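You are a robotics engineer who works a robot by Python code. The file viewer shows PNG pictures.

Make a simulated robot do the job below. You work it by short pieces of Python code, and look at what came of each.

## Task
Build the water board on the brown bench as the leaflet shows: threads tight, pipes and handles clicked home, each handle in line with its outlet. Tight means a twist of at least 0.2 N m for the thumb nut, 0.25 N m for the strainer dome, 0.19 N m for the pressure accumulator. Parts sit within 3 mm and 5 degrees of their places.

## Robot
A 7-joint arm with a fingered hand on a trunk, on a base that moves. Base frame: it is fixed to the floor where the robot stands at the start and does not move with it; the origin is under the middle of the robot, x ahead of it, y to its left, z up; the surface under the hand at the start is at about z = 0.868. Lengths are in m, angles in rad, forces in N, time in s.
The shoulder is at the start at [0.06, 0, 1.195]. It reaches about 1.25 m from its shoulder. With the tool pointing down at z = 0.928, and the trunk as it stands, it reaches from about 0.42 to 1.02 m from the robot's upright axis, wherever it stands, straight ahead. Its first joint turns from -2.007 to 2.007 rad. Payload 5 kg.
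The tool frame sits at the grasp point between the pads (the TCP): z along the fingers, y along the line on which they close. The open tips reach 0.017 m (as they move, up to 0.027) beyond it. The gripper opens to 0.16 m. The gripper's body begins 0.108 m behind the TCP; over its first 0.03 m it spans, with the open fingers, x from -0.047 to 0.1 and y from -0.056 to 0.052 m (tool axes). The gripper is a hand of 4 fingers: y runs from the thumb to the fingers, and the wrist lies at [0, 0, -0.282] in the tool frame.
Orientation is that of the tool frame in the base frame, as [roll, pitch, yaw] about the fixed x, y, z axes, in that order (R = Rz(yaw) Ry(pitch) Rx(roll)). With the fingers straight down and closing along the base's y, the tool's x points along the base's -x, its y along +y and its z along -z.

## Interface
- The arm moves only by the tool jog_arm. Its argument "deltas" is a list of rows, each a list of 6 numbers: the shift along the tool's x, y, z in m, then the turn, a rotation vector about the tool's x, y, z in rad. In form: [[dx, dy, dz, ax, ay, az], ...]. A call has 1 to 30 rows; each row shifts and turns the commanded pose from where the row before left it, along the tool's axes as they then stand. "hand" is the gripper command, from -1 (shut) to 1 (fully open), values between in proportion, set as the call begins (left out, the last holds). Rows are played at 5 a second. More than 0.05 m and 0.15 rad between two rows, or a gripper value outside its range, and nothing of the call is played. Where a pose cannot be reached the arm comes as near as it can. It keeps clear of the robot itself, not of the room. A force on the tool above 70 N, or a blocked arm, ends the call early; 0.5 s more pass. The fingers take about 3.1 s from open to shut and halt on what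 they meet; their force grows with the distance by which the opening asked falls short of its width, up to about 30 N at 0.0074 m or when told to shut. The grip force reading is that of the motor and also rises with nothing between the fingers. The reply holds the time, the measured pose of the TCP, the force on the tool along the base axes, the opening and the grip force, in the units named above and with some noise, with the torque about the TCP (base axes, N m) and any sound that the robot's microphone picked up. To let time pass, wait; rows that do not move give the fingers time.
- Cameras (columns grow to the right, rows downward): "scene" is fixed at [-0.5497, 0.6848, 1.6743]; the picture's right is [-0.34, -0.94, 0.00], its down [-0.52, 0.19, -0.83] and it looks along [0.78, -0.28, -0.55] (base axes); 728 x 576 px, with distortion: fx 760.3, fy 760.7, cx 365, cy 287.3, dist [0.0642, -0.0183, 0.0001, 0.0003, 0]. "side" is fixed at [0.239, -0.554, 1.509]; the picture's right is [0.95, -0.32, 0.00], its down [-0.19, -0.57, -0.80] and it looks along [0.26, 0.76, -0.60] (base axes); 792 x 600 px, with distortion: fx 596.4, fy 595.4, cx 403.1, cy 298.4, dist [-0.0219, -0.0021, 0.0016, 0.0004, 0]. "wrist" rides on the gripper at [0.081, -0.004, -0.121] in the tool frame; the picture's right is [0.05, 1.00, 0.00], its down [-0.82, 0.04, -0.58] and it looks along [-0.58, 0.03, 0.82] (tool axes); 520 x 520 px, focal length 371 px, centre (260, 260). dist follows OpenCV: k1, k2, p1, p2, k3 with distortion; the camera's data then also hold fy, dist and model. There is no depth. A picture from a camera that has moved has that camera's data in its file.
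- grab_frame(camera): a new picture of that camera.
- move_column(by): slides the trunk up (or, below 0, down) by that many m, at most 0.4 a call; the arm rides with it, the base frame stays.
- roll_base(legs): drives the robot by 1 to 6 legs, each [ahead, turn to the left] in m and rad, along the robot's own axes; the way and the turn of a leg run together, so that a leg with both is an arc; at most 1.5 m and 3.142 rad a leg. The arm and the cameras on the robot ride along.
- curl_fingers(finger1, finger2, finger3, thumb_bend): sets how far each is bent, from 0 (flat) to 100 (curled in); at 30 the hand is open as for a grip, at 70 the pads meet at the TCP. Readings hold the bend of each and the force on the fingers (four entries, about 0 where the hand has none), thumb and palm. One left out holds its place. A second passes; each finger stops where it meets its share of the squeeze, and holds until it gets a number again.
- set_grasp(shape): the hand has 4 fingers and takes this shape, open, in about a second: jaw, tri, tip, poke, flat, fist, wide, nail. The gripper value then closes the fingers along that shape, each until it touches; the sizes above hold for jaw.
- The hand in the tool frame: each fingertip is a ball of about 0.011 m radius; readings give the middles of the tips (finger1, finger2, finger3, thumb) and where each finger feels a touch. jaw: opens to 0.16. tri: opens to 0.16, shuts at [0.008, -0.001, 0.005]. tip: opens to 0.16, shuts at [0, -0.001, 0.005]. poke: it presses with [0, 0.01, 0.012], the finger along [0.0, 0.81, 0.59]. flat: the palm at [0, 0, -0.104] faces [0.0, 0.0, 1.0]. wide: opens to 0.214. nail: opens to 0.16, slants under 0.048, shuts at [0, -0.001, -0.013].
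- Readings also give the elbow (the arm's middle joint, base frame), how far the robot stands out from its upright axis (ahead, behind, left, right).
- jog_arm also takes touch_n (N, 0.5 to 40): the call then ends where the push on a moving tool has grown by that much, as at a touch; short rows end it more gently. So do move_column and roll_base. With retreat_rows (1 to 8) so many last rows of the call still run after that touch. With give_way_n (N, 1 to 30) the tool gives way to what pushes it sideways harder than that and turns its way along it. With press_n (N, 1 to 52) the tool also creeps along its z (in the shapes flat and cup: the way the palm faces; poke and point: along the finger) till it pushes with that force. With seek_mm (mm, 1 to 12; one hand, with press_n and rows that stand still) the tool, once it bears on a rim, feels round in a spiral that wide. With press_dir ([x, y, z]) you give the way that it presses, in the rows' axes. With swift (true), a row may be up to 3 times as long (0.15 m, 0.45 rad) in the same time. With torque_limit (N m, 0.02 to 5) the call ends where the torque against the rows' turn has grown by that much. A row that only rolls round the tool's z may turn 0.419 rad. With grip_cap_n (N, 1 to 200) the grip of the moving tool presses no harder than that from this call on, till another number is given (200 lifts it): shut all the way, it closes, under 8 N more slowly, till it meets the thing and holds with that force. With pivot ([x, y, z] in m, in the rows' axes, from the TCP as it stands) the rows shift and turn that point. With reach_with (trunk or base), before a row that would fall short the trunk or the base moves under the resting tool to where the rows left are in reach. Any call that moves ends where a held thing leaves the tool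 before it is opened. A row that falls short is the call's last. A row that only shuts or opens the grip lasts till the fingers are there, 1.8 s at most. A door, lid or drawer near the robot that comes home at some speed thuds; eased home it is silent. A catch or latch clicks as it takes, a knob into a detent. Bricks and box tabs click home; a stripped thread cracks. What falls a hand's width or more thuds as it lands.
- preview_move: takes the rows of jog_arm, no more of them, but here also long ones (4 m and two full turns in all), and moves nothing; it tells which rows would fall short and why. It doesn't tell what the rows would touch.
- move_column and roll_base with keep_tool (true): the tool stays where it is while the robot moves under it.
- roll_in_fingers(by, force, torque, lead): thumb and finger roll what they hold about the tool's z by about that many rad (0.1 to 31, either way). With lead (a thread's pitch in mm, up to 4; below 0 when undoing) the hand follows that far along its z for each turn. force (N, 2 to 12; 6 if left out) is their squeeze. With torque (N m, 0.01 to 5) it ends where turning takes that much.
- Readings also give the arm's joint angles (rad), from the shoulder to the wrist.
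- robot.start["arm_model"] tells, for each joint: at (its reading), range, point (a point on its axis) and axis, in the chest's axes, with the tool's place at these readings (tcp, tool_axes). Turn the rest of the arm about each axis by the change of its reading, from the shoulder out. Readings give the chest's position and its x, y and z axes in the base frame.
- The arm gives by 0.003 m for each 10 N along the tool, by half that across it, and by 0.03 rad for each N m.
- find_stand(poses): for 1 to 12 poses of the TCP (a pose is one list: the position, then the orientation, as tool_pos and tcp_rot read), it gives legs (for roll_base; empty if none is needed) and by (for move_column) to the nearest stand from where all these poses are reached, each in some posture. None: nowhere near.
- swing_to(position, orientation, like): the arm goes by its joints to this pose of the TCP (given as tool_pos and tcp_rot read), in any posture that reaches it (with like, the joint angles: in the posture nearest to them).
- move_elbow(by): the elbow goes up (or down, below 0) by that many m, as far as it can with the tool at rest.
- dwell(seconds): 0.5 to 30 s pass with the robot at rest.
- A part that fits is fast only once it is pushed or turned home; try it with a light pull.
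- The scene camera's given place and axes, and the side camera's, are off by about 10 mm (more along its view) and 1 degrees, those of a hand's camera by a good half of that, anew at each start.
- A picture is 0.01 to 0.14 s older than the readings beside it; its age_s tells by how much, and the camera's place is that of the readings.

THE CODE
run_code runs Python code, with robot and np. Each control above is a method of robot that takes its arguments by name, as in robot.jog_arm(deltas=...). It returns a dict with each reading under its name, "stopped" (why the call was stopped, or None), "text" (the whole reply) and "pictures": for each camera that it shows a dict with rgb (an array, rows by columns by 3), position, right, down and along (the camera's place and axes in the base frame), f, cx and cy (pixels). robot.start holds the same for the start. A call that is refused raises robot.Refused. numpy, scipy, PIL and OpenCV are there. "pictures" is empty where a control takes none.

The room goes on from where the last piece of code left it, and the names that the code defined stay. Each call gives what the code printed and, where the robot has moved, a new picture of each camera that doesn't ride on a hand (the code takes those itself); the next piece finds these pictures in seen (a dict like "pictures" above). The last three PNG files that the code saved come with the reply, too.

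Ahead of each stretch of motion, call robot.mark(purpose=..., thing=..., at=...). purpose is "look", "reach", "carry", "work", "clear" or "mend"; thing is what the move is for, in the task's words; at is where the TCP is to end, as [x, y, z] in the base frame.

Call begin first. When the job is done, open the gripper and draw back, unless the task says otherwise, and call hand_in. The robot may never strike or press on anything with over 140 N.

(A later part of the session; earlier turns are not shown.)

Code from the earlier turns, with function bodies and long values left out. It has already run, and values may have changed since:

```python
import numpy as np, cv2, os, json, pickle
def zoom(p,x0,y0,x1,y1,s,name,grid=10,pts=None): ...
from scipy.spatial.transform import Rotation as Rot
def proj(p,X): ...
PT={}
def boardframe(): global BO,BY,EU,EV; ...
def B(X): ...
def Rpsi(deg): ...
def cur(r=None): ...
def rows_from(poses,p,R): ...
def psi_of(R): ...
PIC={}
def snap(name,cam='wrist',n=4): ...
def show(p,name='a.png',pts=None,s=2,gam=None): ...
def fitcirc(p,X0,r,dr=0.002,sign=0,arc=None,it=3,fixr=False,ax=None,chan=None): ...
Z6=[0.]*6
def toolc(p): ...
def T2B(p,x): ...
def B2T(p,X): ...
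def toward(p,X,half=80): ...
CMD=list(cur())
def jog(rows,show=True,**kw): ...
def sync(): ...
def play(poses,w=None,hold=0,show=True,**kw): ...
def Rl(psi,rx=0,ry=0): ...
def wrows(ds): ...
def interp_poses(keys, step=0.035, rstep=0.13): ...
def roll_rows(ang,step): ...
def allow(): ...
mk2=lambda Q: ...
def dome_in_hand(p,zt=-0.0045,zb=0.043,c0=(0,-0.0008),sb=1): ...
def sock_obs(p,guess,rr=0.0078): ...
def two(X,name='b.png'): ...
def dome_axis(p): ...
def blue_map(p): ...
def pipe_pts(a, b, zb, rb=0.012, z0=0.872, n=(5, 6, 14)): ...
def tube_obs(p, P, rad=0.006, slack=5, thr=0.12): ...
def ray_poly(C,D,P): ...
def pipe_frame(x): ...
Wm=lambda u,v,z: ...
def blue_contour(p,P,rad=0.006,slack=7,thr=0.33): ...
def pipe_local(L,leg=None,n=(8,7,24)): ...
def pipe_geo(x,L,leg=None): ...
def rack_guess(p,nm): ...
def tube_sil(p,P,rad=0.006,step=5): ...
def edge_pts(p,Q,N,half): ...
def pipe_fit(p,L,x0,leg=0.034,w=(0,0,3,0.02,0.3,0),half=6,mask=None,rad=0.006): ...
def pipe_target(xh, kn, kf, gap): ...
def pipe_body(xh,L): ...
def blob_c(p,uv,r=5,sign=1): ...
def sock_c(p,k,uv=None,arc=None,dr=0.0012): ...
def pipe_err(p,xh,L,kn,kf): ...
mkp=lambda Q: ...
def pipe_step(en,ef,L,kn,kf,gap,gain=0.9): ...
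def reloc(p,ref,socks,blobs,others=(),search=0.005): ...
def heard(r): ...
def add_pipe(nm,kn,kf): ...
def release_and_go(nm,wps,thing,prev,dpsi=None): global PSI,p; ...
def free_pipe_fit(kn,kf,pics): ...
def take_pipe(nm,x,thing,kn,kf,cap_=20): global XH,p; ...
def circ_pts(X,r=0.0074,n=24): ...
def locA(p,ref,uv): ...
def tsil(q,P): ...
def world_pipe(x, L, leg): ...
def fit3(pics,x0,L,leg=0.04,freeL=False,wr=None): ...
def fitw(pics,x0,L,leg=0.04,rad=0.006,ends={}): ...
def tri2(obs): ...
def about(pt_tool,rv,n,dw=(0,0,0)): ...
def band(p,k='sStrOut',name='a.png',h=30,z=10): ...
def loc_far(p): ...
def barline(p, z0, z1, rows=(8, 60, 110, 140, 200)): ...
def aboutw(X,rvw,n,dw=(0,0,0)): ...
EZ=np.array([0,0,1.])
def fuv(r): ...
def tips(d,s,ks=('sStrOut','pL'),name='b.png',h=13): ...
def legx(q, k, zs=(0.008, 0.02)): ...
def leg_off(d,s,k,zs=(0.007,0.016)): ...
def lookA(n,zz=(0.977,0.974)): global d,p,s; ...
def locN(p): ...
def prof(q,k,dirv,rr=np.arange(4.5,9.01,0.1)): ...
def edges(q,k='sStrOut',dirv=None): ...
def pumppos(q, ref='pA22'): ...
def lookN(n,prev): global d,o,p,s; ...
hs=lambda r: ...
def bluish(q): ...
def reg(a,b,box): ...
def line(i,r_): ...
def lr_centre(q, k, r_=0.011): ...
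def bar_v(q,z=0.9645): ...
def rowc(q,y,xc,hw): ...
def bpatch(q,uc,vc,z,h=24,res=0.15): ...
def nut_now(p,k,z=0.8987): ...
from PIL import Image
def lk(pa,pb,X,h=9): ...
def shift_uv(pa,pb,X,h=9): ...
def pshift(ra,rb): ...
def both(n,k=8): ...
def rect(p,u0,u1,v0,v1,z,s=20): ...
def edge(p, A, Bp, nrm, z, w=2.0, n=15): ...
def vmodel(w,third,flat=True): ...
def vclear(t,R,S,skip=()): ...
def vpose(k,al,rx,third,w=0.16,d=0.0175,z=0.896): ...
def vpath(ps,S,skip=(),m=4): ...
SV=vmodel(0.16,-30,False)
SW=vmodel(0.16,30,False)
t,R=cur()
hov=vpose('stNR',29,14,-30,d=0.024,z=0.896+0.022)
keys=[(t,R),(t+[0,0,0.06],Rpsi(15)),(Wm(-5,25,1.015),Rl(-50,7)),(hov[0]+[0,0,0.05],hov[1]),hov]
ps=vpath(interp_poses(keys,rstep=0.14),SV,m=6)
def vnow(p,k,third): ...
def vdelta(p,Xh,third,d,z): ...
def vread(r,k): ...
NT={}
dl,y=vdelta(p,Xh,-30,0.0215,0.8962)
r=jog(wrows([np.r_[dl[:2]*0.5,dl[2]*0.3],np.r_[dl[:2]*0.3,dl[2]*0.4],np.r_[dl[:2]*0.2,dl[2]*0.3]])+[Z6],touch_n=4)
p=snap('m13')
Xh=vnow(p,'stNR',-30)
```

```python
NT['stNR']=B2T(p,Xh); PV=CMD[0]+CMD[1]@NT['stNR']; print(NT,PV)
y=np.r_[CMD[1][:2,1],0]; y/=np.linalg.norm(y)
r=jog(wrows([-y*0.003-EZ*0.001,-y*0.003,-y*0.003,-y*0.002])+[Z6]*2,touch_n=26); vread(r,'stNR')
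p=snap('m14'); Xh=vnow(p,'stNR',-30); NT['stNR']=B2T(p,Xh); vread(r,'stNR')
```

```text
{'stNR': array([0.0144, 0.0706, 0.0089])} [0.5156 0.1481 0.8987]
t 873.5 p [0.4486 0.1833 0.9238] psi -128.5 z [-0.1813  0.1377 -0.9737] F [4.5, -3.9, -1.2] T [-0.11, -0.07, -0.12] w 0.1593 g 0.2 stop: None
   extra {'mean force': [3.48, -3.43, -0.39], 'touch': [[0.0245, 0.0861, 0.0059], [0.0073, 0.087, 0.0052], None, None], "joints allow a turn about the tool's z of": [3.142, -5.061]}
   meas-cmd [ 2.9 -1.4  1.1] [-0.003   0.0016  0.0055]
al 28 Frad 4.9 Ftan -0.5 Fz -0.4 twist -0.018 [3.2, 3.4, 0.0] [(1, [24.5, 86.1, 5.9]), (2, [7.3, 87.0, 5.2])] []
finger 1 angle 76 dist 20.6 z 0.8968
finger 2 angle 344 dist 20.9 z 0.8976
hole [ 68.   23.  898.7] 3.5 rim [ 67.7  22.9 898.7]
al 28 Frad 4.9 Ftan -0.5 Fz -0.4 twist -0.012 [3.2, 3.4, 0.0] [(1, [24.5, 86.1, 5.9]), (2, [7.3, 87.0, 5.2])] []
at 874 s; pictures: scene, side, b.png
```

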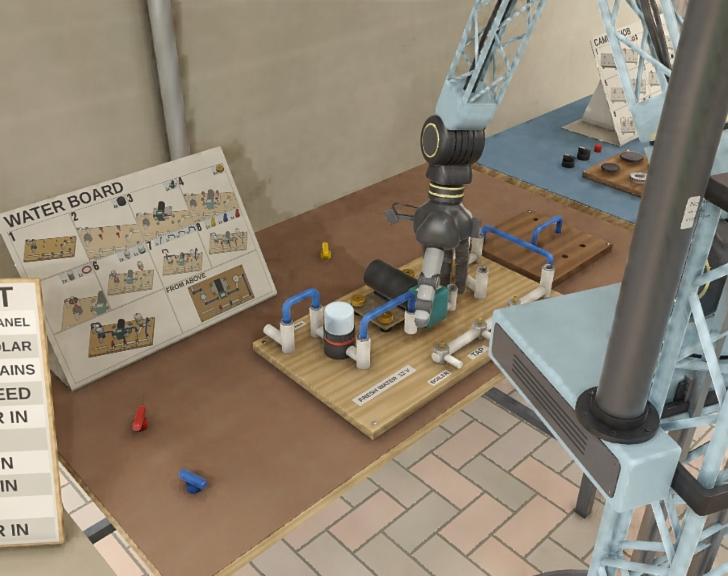

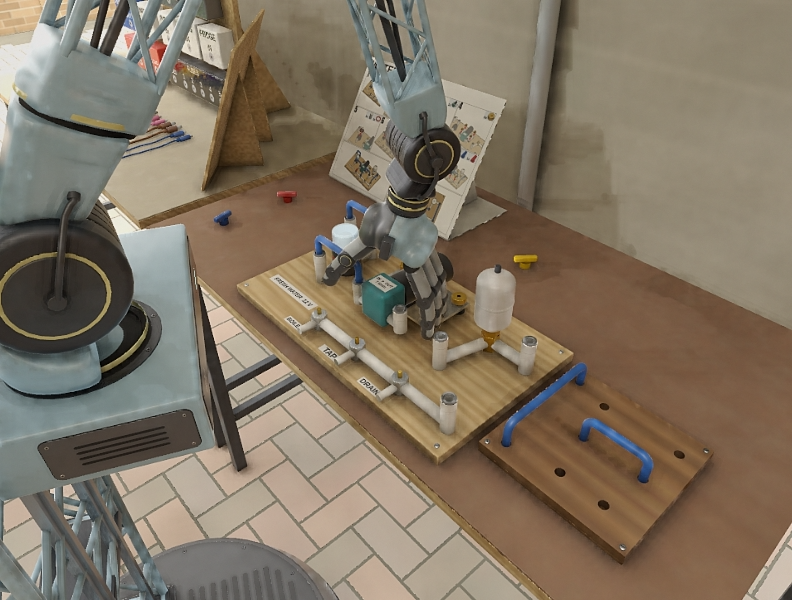

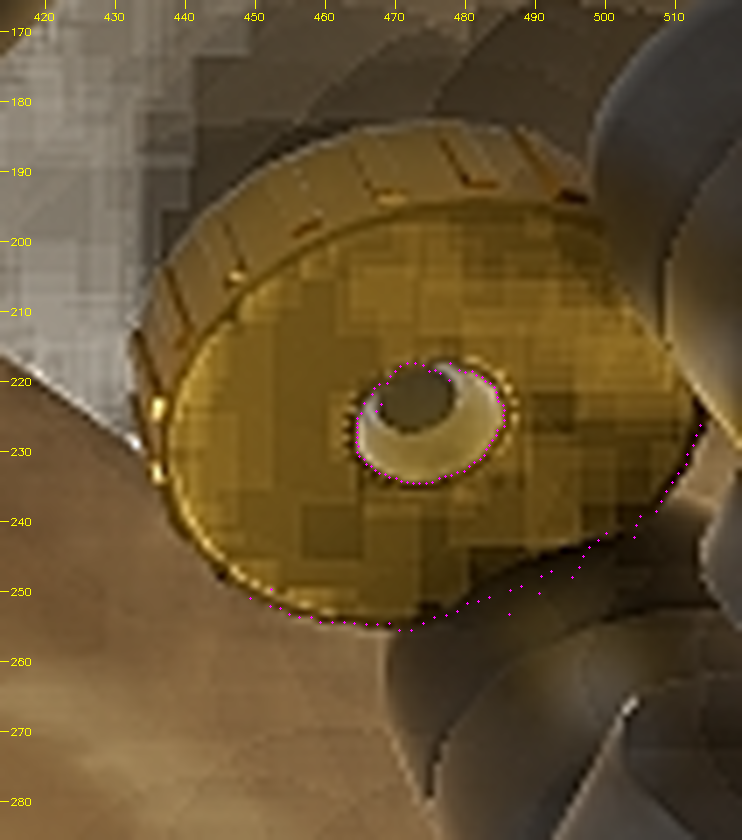

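```python
r=jog(wrows([-y*0.002]*4)+[Z6]*2,touch_n=14)
p=snap('m15'); Xh=vnow(p,'stNR',-30); NT['stNR']=B2T(p,Xh); vread(r,'stNR'); print(r['fingertips'],vclear(*cur(),SV,('stNR','plate')))
```

```text
t 875.2 p [0.4452 0.1846 0.9241] psi -128.7 z [-0.1734  0.135  -0.9755] F [15.0, -12.3, -3.1] T [-0.19, -0.19, -0.28] w 0.1594 g 0.1 stop: None
   extra {'mean force': [13.79, -10.45, -2.24], 'touch': [[0.0255, 0.0875, 0.0047], [0.0057, 0.0888, 0.005], None, None], "joints allow a turn about the tool's z of": [3.142, -5.061]}
   meas-cmd [ 5.  -4.7  1.1] [-0.0102  0.004   0.0076]
finger 1 angle 73 dist 19.4 z 0.8966
finger 2 angle 340 dist 20.7 z 0.8969
hole [ 67.   23.9 898.7] 3.4 rim [ 66.7  23.8 898.7]
al 28 Frad 17.3 Ftan 0.5 Fz -2.2 twist 0.037 [10.4, 9.6, 0.0] [(1, [25.5, 87.5, 4.7]), (2, [5.7, 88.8, 5.0])] []
[[0.0292, 0.094, 0.0047], [0.0002, 0.0941, 0.0045], [-0.0295, 0.0912, 0.0063], [0.0001, -0.0934, 0.0039]] (14.2, 'sAccIn', (-30, 98, -16))
at 875 s; pictures: scene, side, b.png
```

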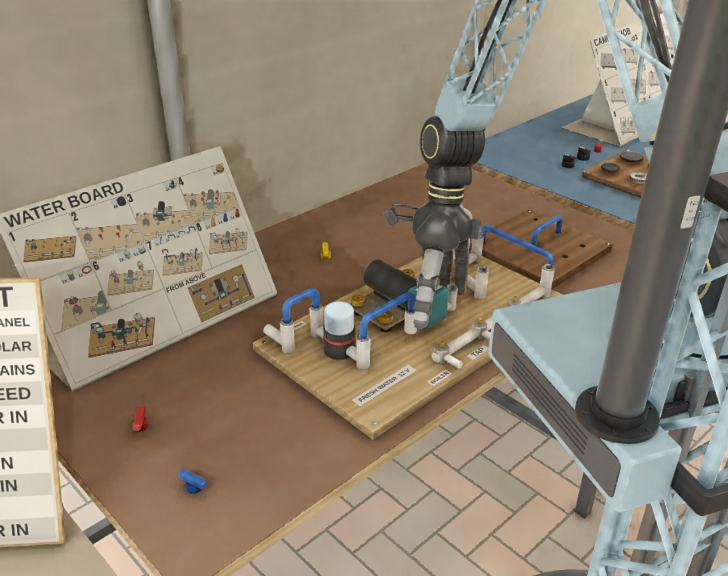

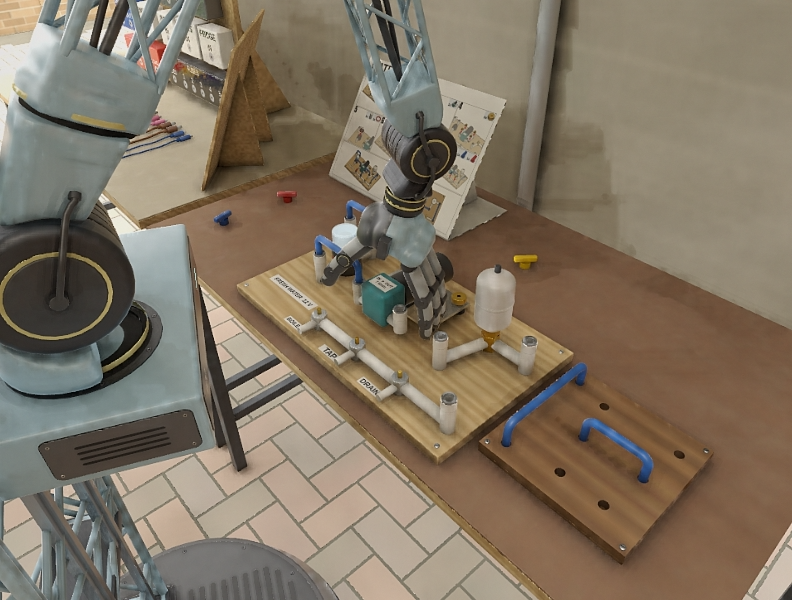

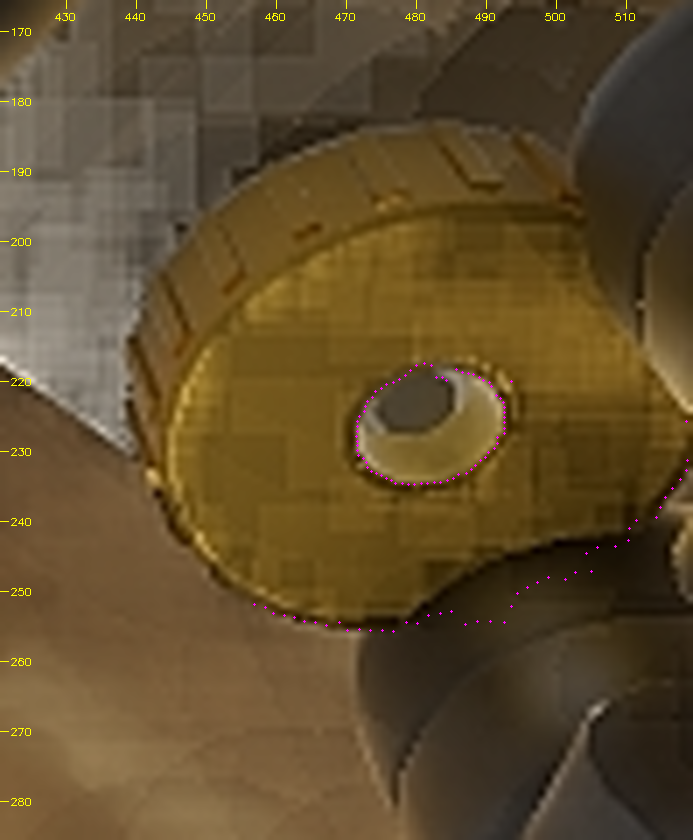

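```python
Rv=Rl(0,14); AZ=Rv.T@EZ; YH=Rv.T@np.array([0,1.,0]); XH_=np.cross(AZ,YH)
VP=np.array([0.0144,0.0706,0.0089])+0.019*YH
def vturn(dal,n,dr=0,dt=0,dz=0,m=None,hold=2,**kw):
    # turn about the upright axis through VP; dr inward, dt anticlockwise lead, dz up (over the first m rows)
    global VP
    m=m or n; rows=[]; rv=AZ*np.radians(dal)/n; Q=Rot.from_rotvec(rv).as_matrix()
    for i in range(n):
        s=(-dr*YH+dt*XH_+dz*AZ)/m if i<m else np.zeros(3)
        P=VP-s; rows.append(np.r_[VP-Q@P,rv]); VP=P
    return jog(rows+[Z6]*hold,**kw)
def vlook(nm,k,third,r):
    p=snap(nm); Xh=vnow(p,k,third); NT[k]=B2T(p,Xh); vread(r,k); return p
print(AZ,YH,XH_)
r=vturn(25,6,dr=0.002,dt=0.004,m=3)
p=vlook('m16','stNR',-30,r)
im=np.hstack([rect(PIC[n],46,86,2,42,0.8987,12) for n in ('m15','m16')]); Image.fromarray(im).save('a.png')
```

```text
[ 0.     -0.2419 -0.9703] [ 0.      0.9703 -0.2419] [1. 0. 0.]
t 877.3 p [0.4381 0.1529 0.9235] psi -106.3 z [-0.2111  0.0436 -0.9765] F [24.1, -16.6, -1.9] T [-0.42, -0.47, -1.32] w 0.1595 g 0.1 stop: None
   extra {'mean force': [22.46, -16.96, -1.4], 'touch': [[0.0251, 0.0895, 0.0044], [0.0065, 0.0861, 0.0067], None, None], "joints allow a turn about the tool's z of": [3.491, -4.712]}
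   meas-cmd [ 8.2 -3.6 -0.1] [-0.0154  0.0046  0.0487]
finger 1 angle 90 dist 19.0 z 0.8983
finger 2 angle 350 dist 19.9 z 0.8978
hole [ 66.3  24.1 898.7] 3.5 rim [ 66.2  23.9 898.7]
al 50 Frad 26.3 Ftan -10.0 Fz -1.4 twist -0.148 [20.0, 22.3, 0.0] [(1, [25.1, 89.5, 4.4]), (2, [6.5, 86.1, 6.7])] []
at 877 s; pictures: scene, side, b.png, a.png
```

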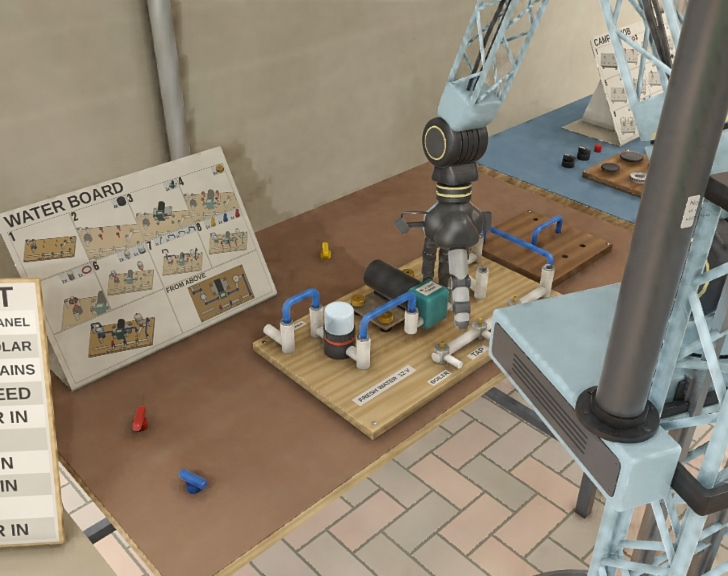

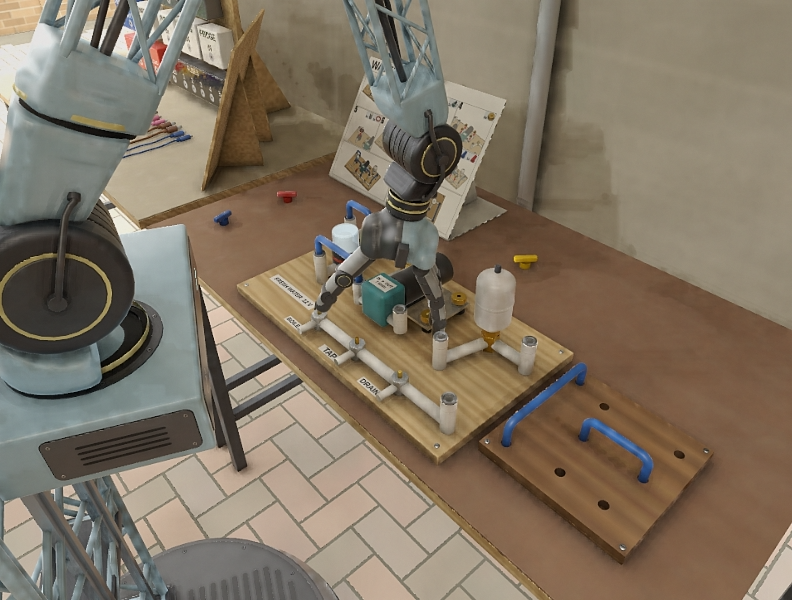

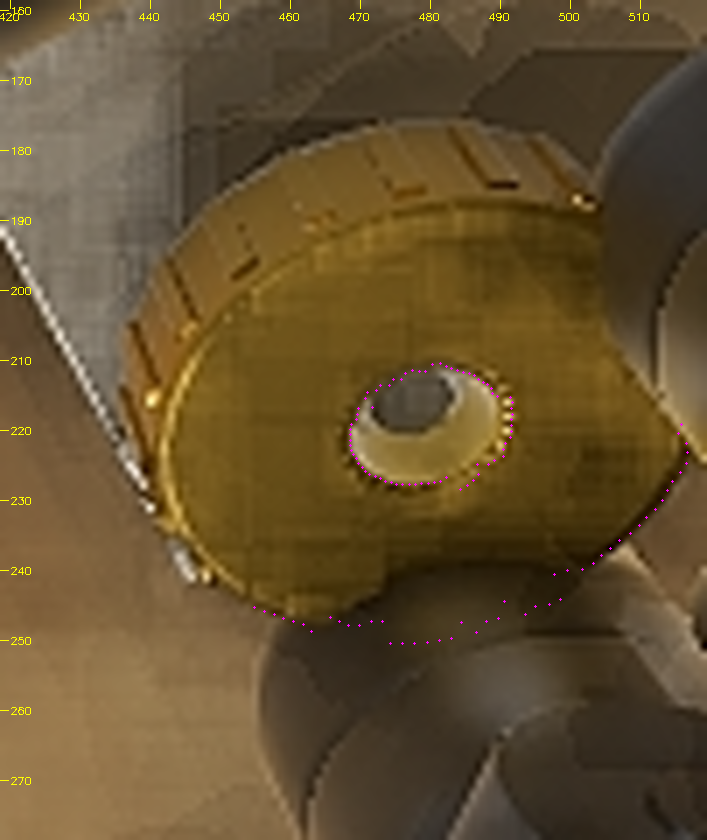

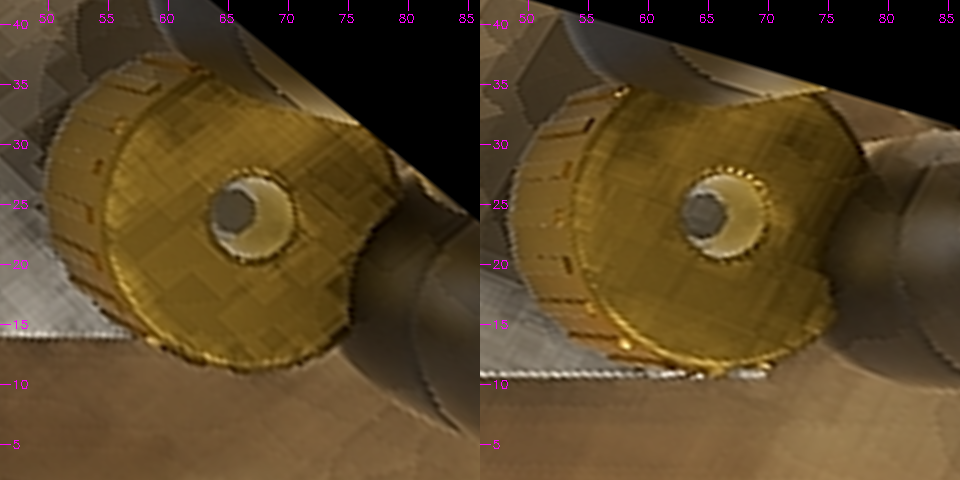

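```python
r=vturn(42,8,dr=-0.006,dt=-0.004,dz=-0.001)
p=vlook('m17','stNR',-30,r); print(vclear(*cur(),SV,('stNR','plate')))
show(p,'a.png')
```

```text
t 879.8 p [0.4511 0.0962 0.9251] psi -61.5 z [-0.2003 -0.1242 -0.9718] F [0.9, -1.7, 1.6] T [-0.02, -0.12, -0.1] w 0.1592 g 0.0 stop: None
   extra {'mean force': [8.28, 5.35, 1.83], 'touch': [None, [0.0062, 0.0924, 0.0042], None, None], "joints allow a turn about the tool's z of": [4.363, -3.84]}
   meas-cmd [-3.1  2.6  1.3] [-0.0035  0.0035 -0.0137]
finger 1 angle 234 dist 25.7 z 0.8949
finger 2 angle 50 dist 18.8 z 0.8983
hole [ 67.2  23.6 898.7] 4.9 rim [ 66.4  22.  898.7]
al 95 Frad 9.8 Ftan 0.7 Fz 1.8 twist 0.056 [0.0, 5.7, 0.0] [(2, [6.2, 92.4, 4.2])] []
(7.4, 'motor', (30, 98, -16))
at 880 s; pictures: scene, side, b.png, a.png
```

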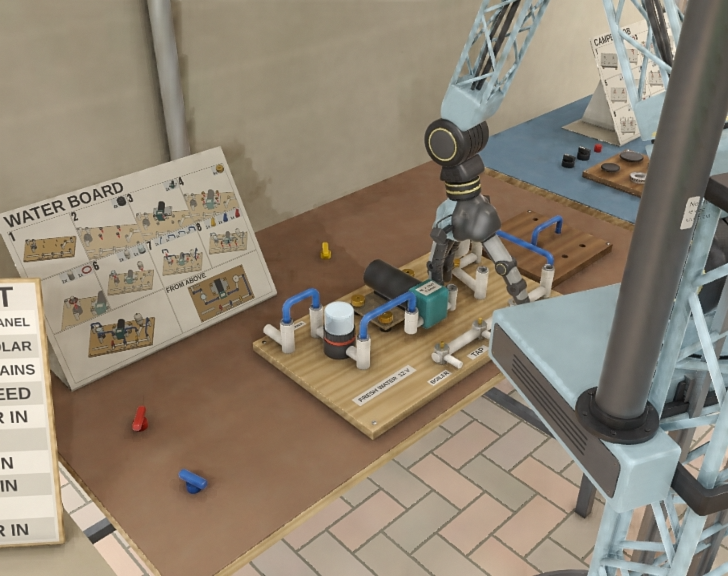

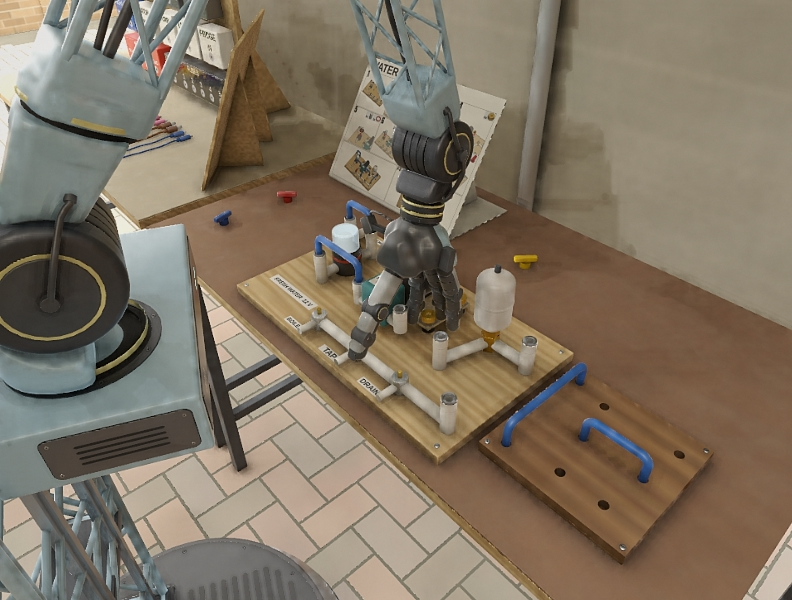

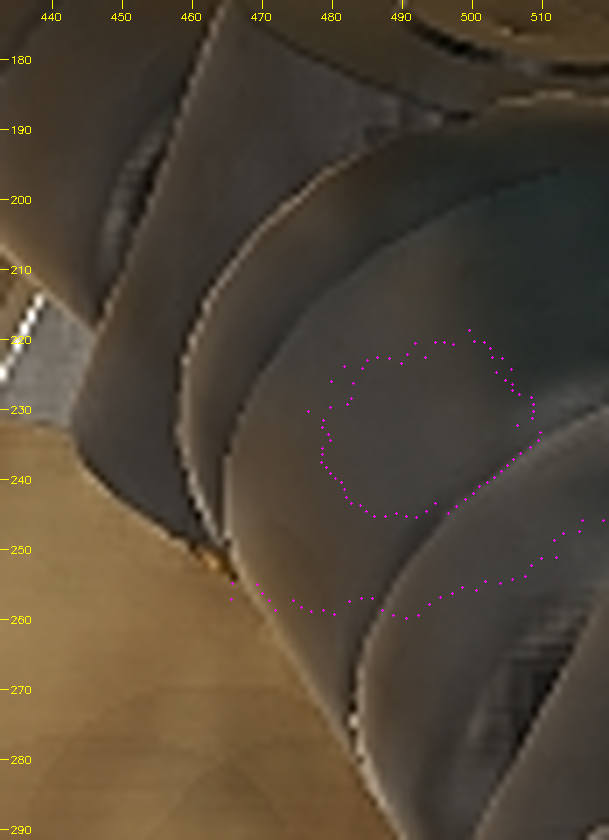

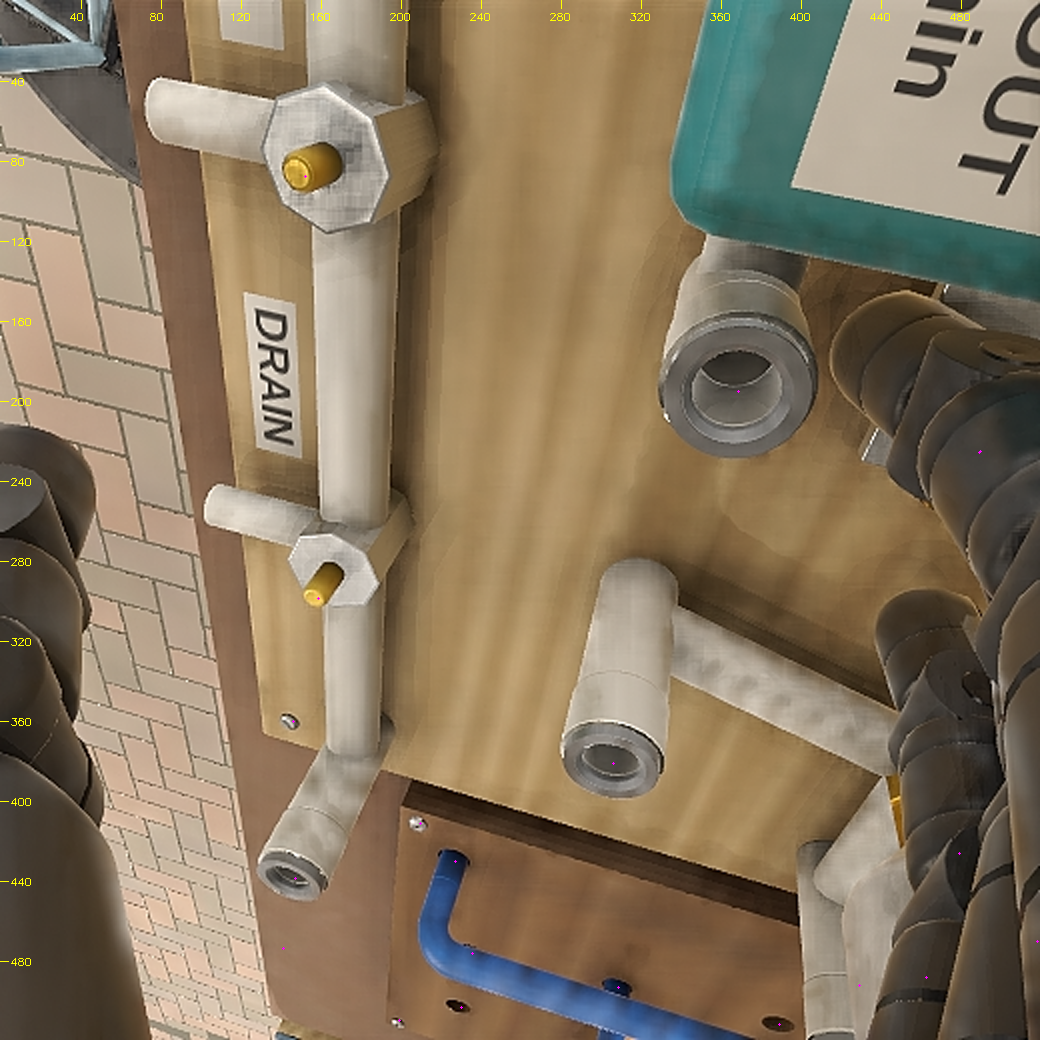

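```python
print(r['bend'],r['fingertips']); both('m17',4)
zoom(PIC['m17s'],370,240,490,370,7,'a.png')
```

```text
[41.0, 24.0, 30.0, 30.0] [[0.0304, 0.0673, 0.0135], [-0.0001, 0.0981, 0.003], [-0.0295, 0.0912, 0.0063], [0.0001, -0.0934, 0.0039]]
at 880 s; pictures: a.png
```

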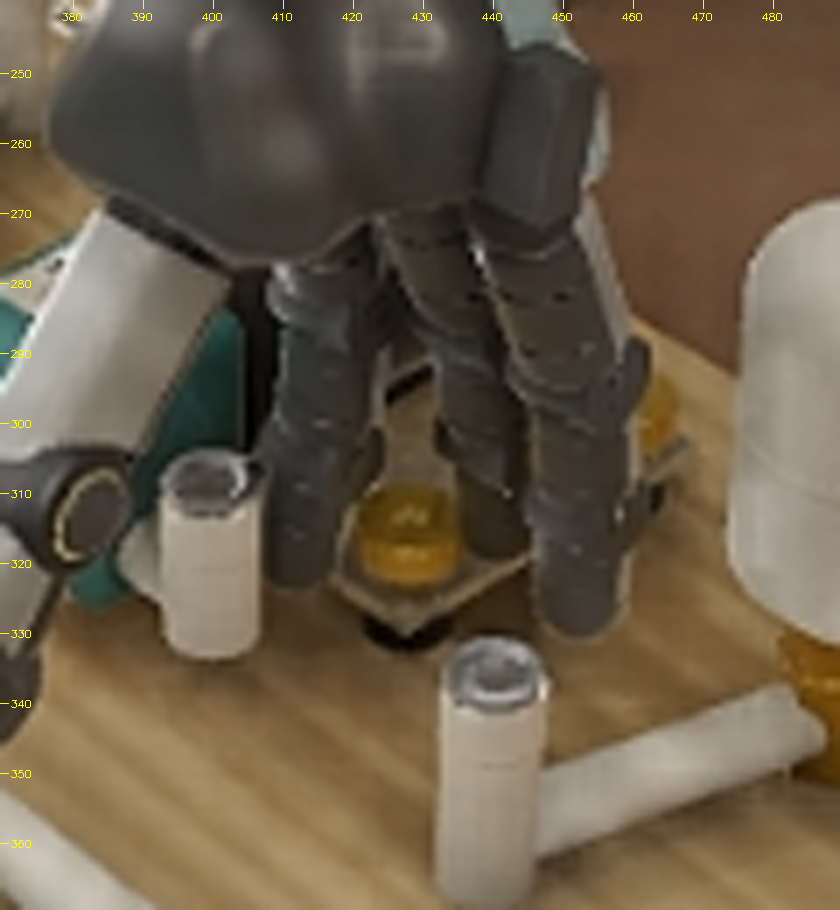

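```python
sync(); t,R=cur()
Rt=Rl(-68,14); ft=np.array([0,0.091,0.006])
top=Wm(0,48,0.944+0.011+0.006)-Rt@ft
robot.mark(purpose='mend',thing='pump, touched to feel whether it is free',at=[float(v) for v in top])
keys=[(t,R),(t+[0,0,0.035],R),(t+[0,0,0.068]-EU*0.012,R),(top+[0,0,0.004],Rt),(top,Rt)]
ps=interp_poses(keys,step=0.025); print([vclear(a,A,SV,('stNR','plate'))[:2] for a,A in ps])
r=play(ps,0.16)
r=jog(wrows([-EZ*0.003]*5),touch_n=2.5); print(r['finger forces'],r['bend'],r.get('touch'))
```

```text
[(9.4, 'motor'), (13.7, 'motor'), (16.0, 'head'), (17.7, 'head'), (11.2, 'motor'), (12.1, 'motor'), (9.8, 'motor'), (5.7, 'motor')]
t 881.9 p [0.4312 0.1868 0.9864] psi -67.8 z [-0.2297 -0.096  -0.9685] F [0.4, -0.5, -0.1] T [0.0, -0.02, 0.03] w 0.1594 g 0.1 stop: None
   extra {"joints allow a turn about the tool's z of": [4.014, -4.189]}
   meas-cmd [-0.8  0.3 -2.4] [ 0.0072 -0.003  -0.0036]
   err mm [-0.8  0.3 -2.4] rows 8
t 883.3 p [0.4313 0.1869 0.978 ] psi -67.7 z [-0.1902 -0.0793 -0.9785] F [-0.4, 0.2, 10.5] T [0.35, -0.79, 0.04] w 0.1594 g 0.1 stop: None
   extra {"joints allow a turn about the tool's z of": [4.014, -4.189]}
   meas-cmd [-0.5  0.3  4.8] [-0.0386 -0.0016 -0.0049]
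[0.1, 0.1, 0.0, 0.0, 0.0, 0.0] [30.0, 29.0, 30.0, 30.0] None
at 883 s; pictures: scene, side
```

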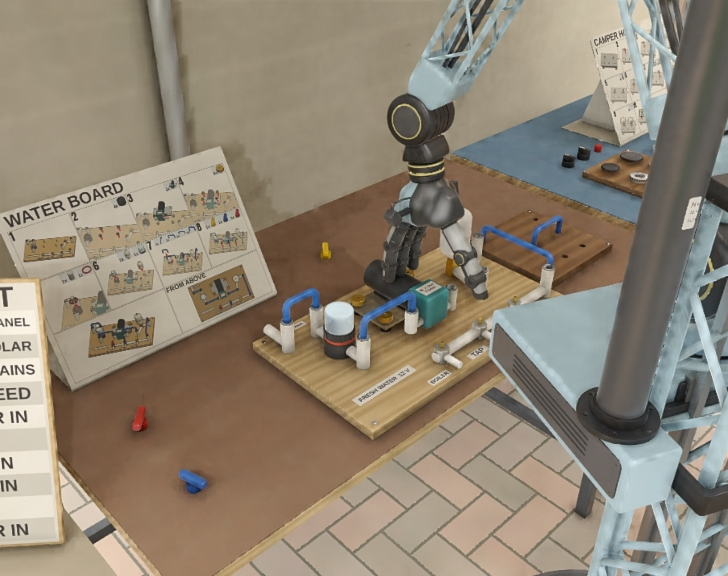

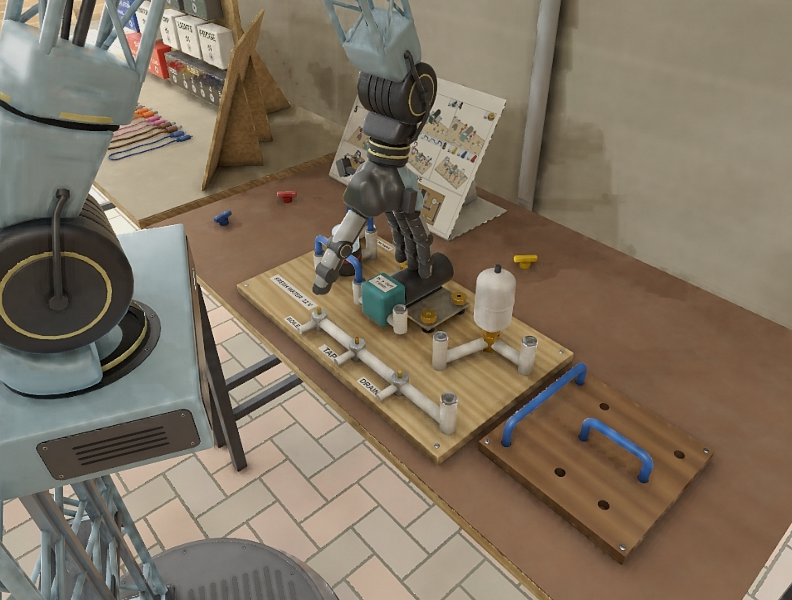

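```python
t,R=CMD[0].copy(),CMD[1].copy()
hov=vpose('stNL',86,14,30,d=0.025,z=0.896+0.020)
robot.mark(purpose='mend',thing='thumb nut (near left), slackened to recentre the pump',at=[float(v) for v in vpose('stNL',86,14,30)[0]])
keys=[(t,R),(t+[0,0,0.022],R),(np.r_[hov[0][:2],t[2]+0.018]+EU*0.008,hov[1]),(hov[0]+[0,0,0.03]-EU*0.002,hov[1]),hov]
ps=interp_poses(keys,step=0.03); print([vclear(a,A,SW,('stNL','plate'))[:2] for a,A in ps])
assert min(vclear(a,A,SW,('stNL','plate'))[0] for a,A in ps[1:])>4
r=play(ps,hold=1)
p=snap('m18'); show(p,'a.png'); Xh=vnow(p,'stNL',30)
```

```text
[(11.4, 'motor'), (15.0, 'motor'), (15.2, 'motor'), (24.8, 'motor'), (14.1, 'motor'), (9.6, 'motor')]
t 884.9 p [0.3972 0.2635 0.9408] psi -70.3 z [-0.2505 -0.0875 -0.9641] F [0.6, 0.3, 0.0] T [-0.01, 0.03, -0.01] w 0.1594 g 0.1 stop: None
   extra {"joints allow a turn about the tool's z of": [3.84, -4.363]}
   meas-cmd [-1.9  0.3 -3. ] [ 0.0243  0.0003 -0.0067]
   err mm [-1.9  0.3 -3. ] rows 6
finger 2 angle 123 dist 28.4 z 0.9083
finger 3 angle 58 dist 26.5 z 0.9096
hole [-65.3  23.6 898.7] 3.3 rim [-64.9  23.4 898.7]
at 885 s; pictures: scene, side, a.png, b.png
```

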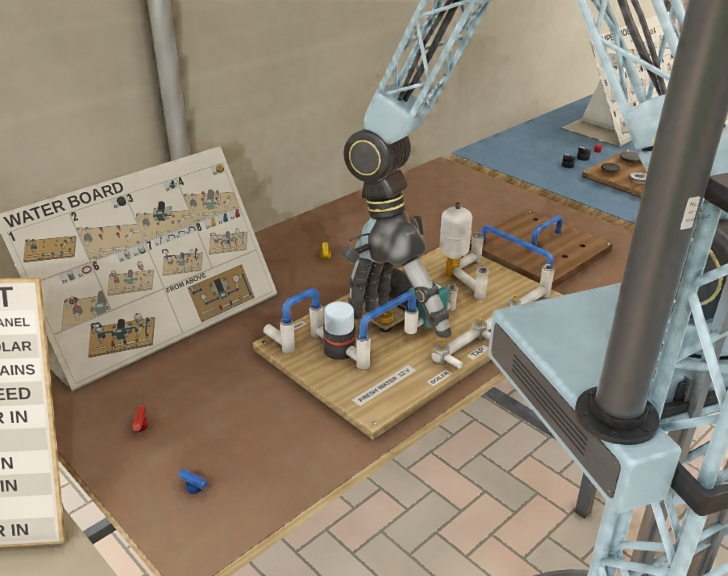

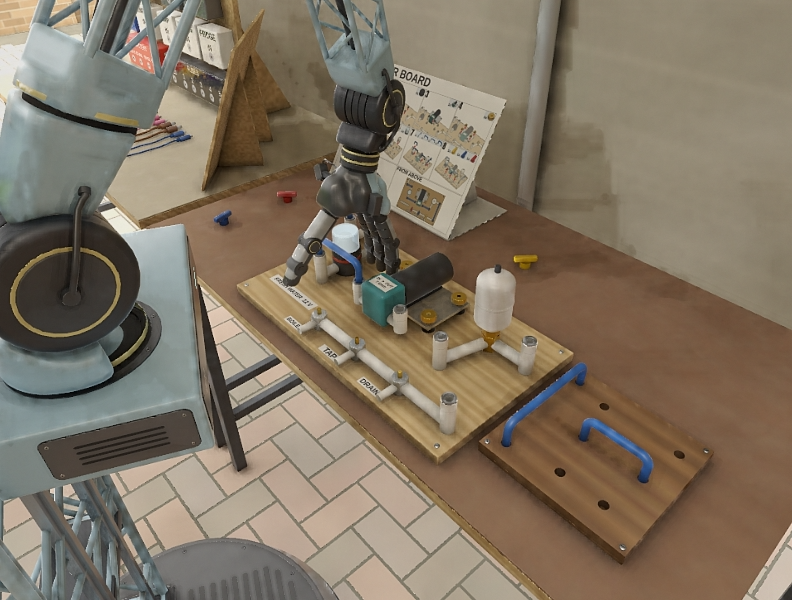

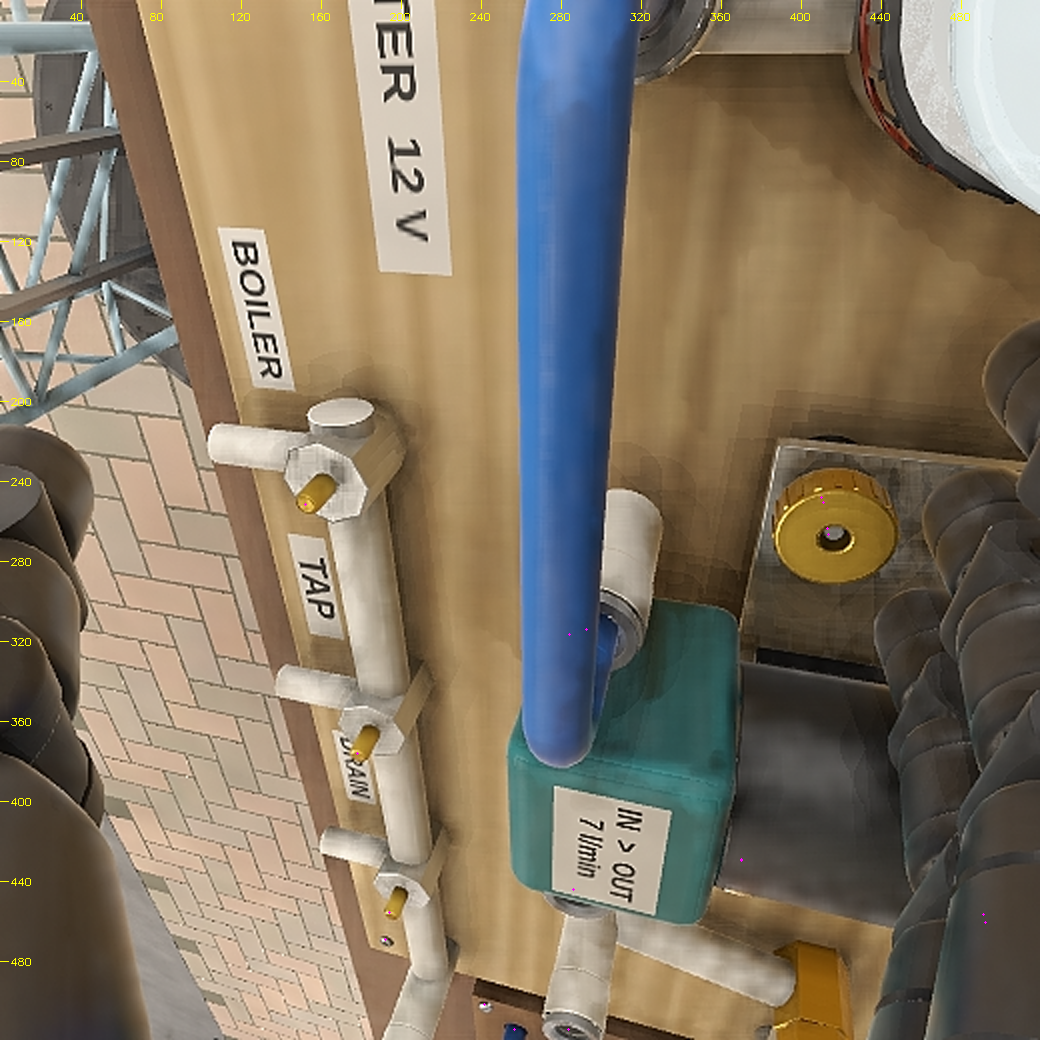

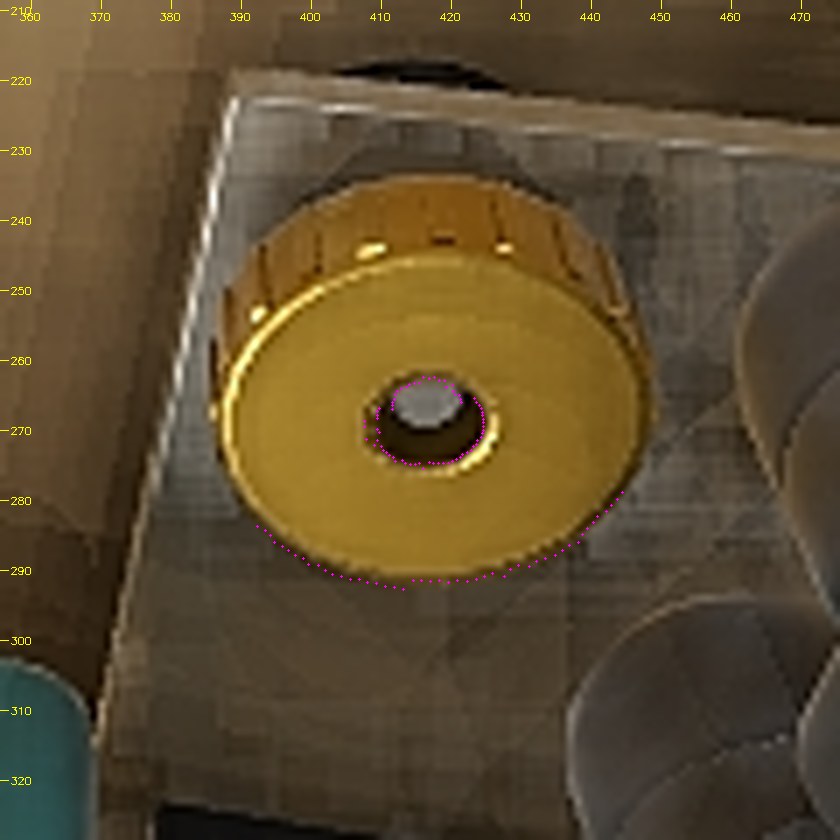

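```python
def vframe():
    global AZ,YH,XH_
    R_=CMD[1]; AZ=R_.T@EZ; y=np.r_[R_[:2,1],0]; y/=np.linalg.norm(y); YH=R_.T@y; XH_=np.cross(AZ,YH); return y
sync(); y=vframe()
dl,_=vdelta(p,Xh,30,0.0205,0.8965); print(np.round(dl*1000,1))
r=jog(wrows([np.r_[dl[:2]*0.5,dl[2]*0.5],np.r_[dl[:2]*0.5,dl[2]*0.5]])+[Z6])
p=vlook('m19','stNL',30,r)
```

```text
[ -1.9  -2.7 -13.4]
t 885.6 p [0.3959 0.2604 0.9276] psi -70.3 z [-0.2505 -0.0875 -0.9641] F [0.7, 0.6, -0.6] T [0.04, 0.02, 0.06] w 0.1594 g 0.1 stop: None
   extra {"joints allow a turn about the tool's z of": [3.84, -4.363]}
   meas-cmd [ 0.6 -0.4  0.2] [0. 0. 0.]
finger 2 angle 123 dist 25.0 z 0.8962
finger 3 angle 51 dist 24.9 z 0.8974
hole [-65.1  24.3 898.7] 3.3 rim [-64.3  24.5 898.7]
al 86 Frad 0.9 Ftan 0.3 Fz -0.6 twist 0.025 [0.0, 0.0, 0.1] [] []
at 886 s; pictures: scene, side, b.png
```

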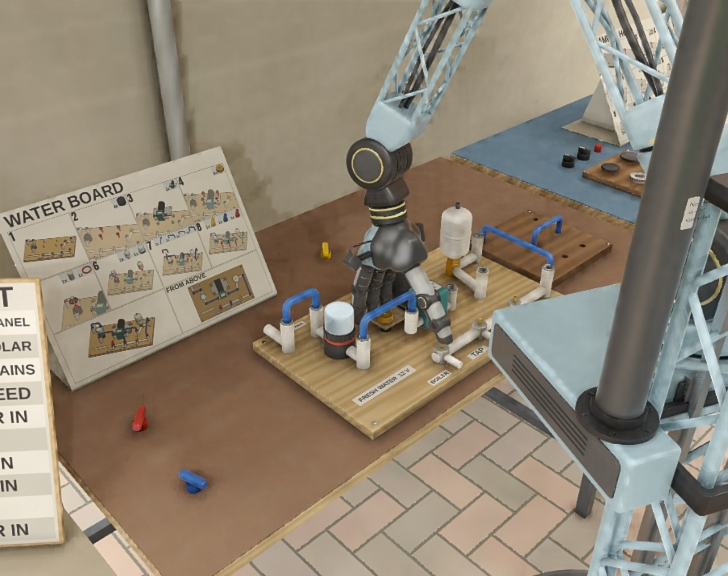

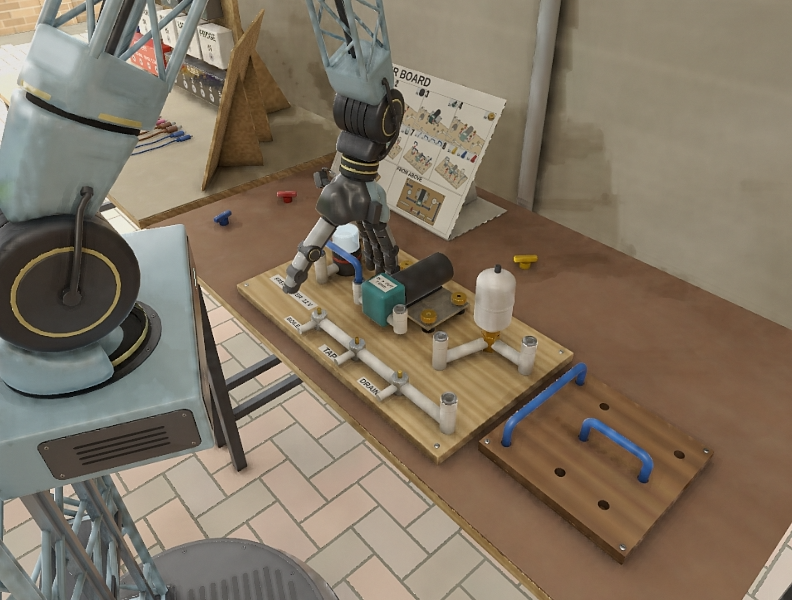

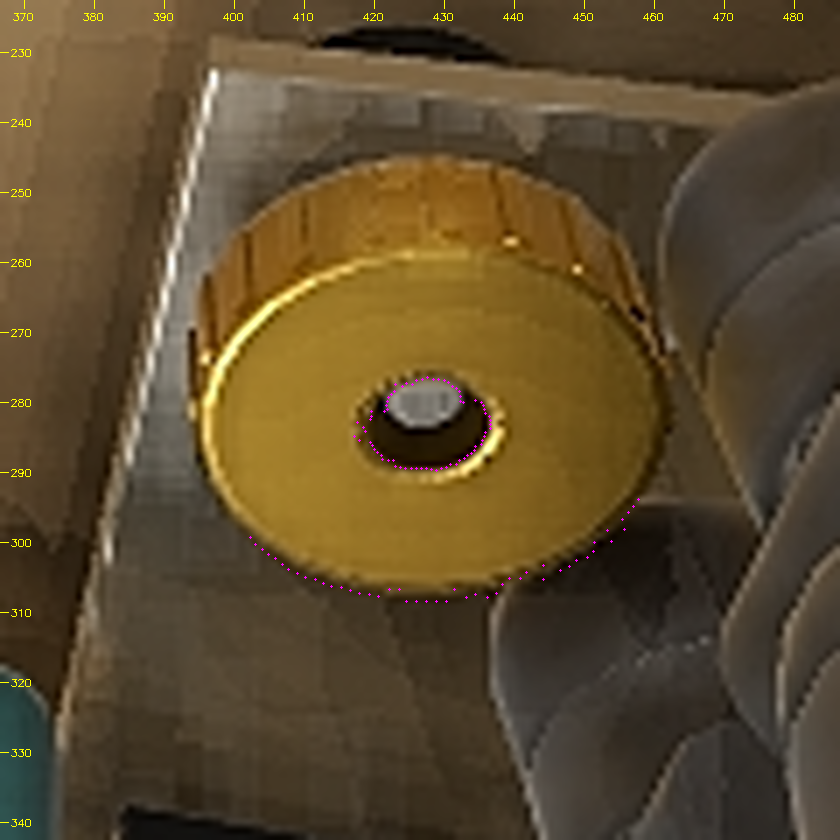

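```python
VP=NT['stNL'].copy(); y=vframe()
r=vturn(0,6,dr=0.0175,dz=-0.0006,touch_n=20)
p=vlook('m20','stNL',30,r)
F=np.array(r.get('mean force',r['wrist_force']))
if not r['stopped'] and 11<F@y<21 and min(r['finger forces'][1:3])>5:
    r=vturn(25,6,dr=0.0005,dt=0.003,dz=-0.0005,m=3)
    p=vlook('m21','stNL',30,r); print(r['fingertips'])
im=np.hstack([rect(PIC[n],-86,-46,2,42,0.8987,12) for n in ('m20',list(PIC)[-1])]); Image.fromarray(im).save('a.png')
```

```text
t 887.7 p [0.3848 0.2571 0.9259] psi -70.1 z [-0.2373 -0.0815 -0.968 ] F [13.9, 4.9, -2.5] T [0.12, -0.21, 0.16] w 0.1598 g 0.0 stop: None
   extra {'mean force': [12.46, 4.31, -2.02], 'touch': [None, [-0.0071, 0.0905, 0.0057], [-0.0257, 0.0908, 0.0054], None], "joints allow a turn about the tool's z of": [3.84, -4.363]}
   meas-cmd [ 5.8  2.3 -0.9] [-0.015   0.0012 -0.0034]
finger 2 angle 133 dist 20.7 z 0.8983
finger 3 angle 40 dist 21.5 z 0.8988
hole [-66.9  24.1 898.7] 3.3 rim [-66.9  23.9 898.7]
al 87 Frad 13.2 Ftan -0.2 Fz -2.0 twist -0.045 [0.0, 8.9, 9.2] [(2, [-7.1, 90.5, 5.7]), (3, [-25.7, 90.8, 5.4])] []
t 889.8 p [0.3997 0.2274 0.9277] psi -46.3 z [-0.1672 -0.1727 -0.9707] F [20.7, 11.4, -2.0] T [0.2, -0.37, -0.2] w 0.1598 g 0.1 stop: None
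   extra {'mean force': [20.49, 9.28, -2.4], 'touch': [None, [-0.0034, 0.0869, 0.007], [-0.0242, 0.0835, 0.0085], None], "joints allow a turn about the tool's z of": [4.363, -4.014]}
   meas-cmd [8.  4.2 1.6] [-0.0223 -0.0058  0.0171]
finger 2 angle 155 dist 19.8 z 0.9003
finger 3 angle 52 dist 18.7 z 0.8986
hole [-67.3  24.  898.7] 3.4 rim [-67.4  24.  898.7]
al 110 Frad 21.2 Ftan -7.5 Fz -2.4 twist -0.064 [0.1, 15.6, 13.1] [(2, [-3.4, 86.9, 7.0]), (3, [-24.2, 83.5, 8.5])] []
[[0.0299, 0.0915, 0.006], [0.0, 0.0928, 0.0048], [-0.0298, 0.0888, 0.0078], [0.0001, -0.0934, 0.0039]]
at 890 s; pictures: scene, side, b.png, a.png
```

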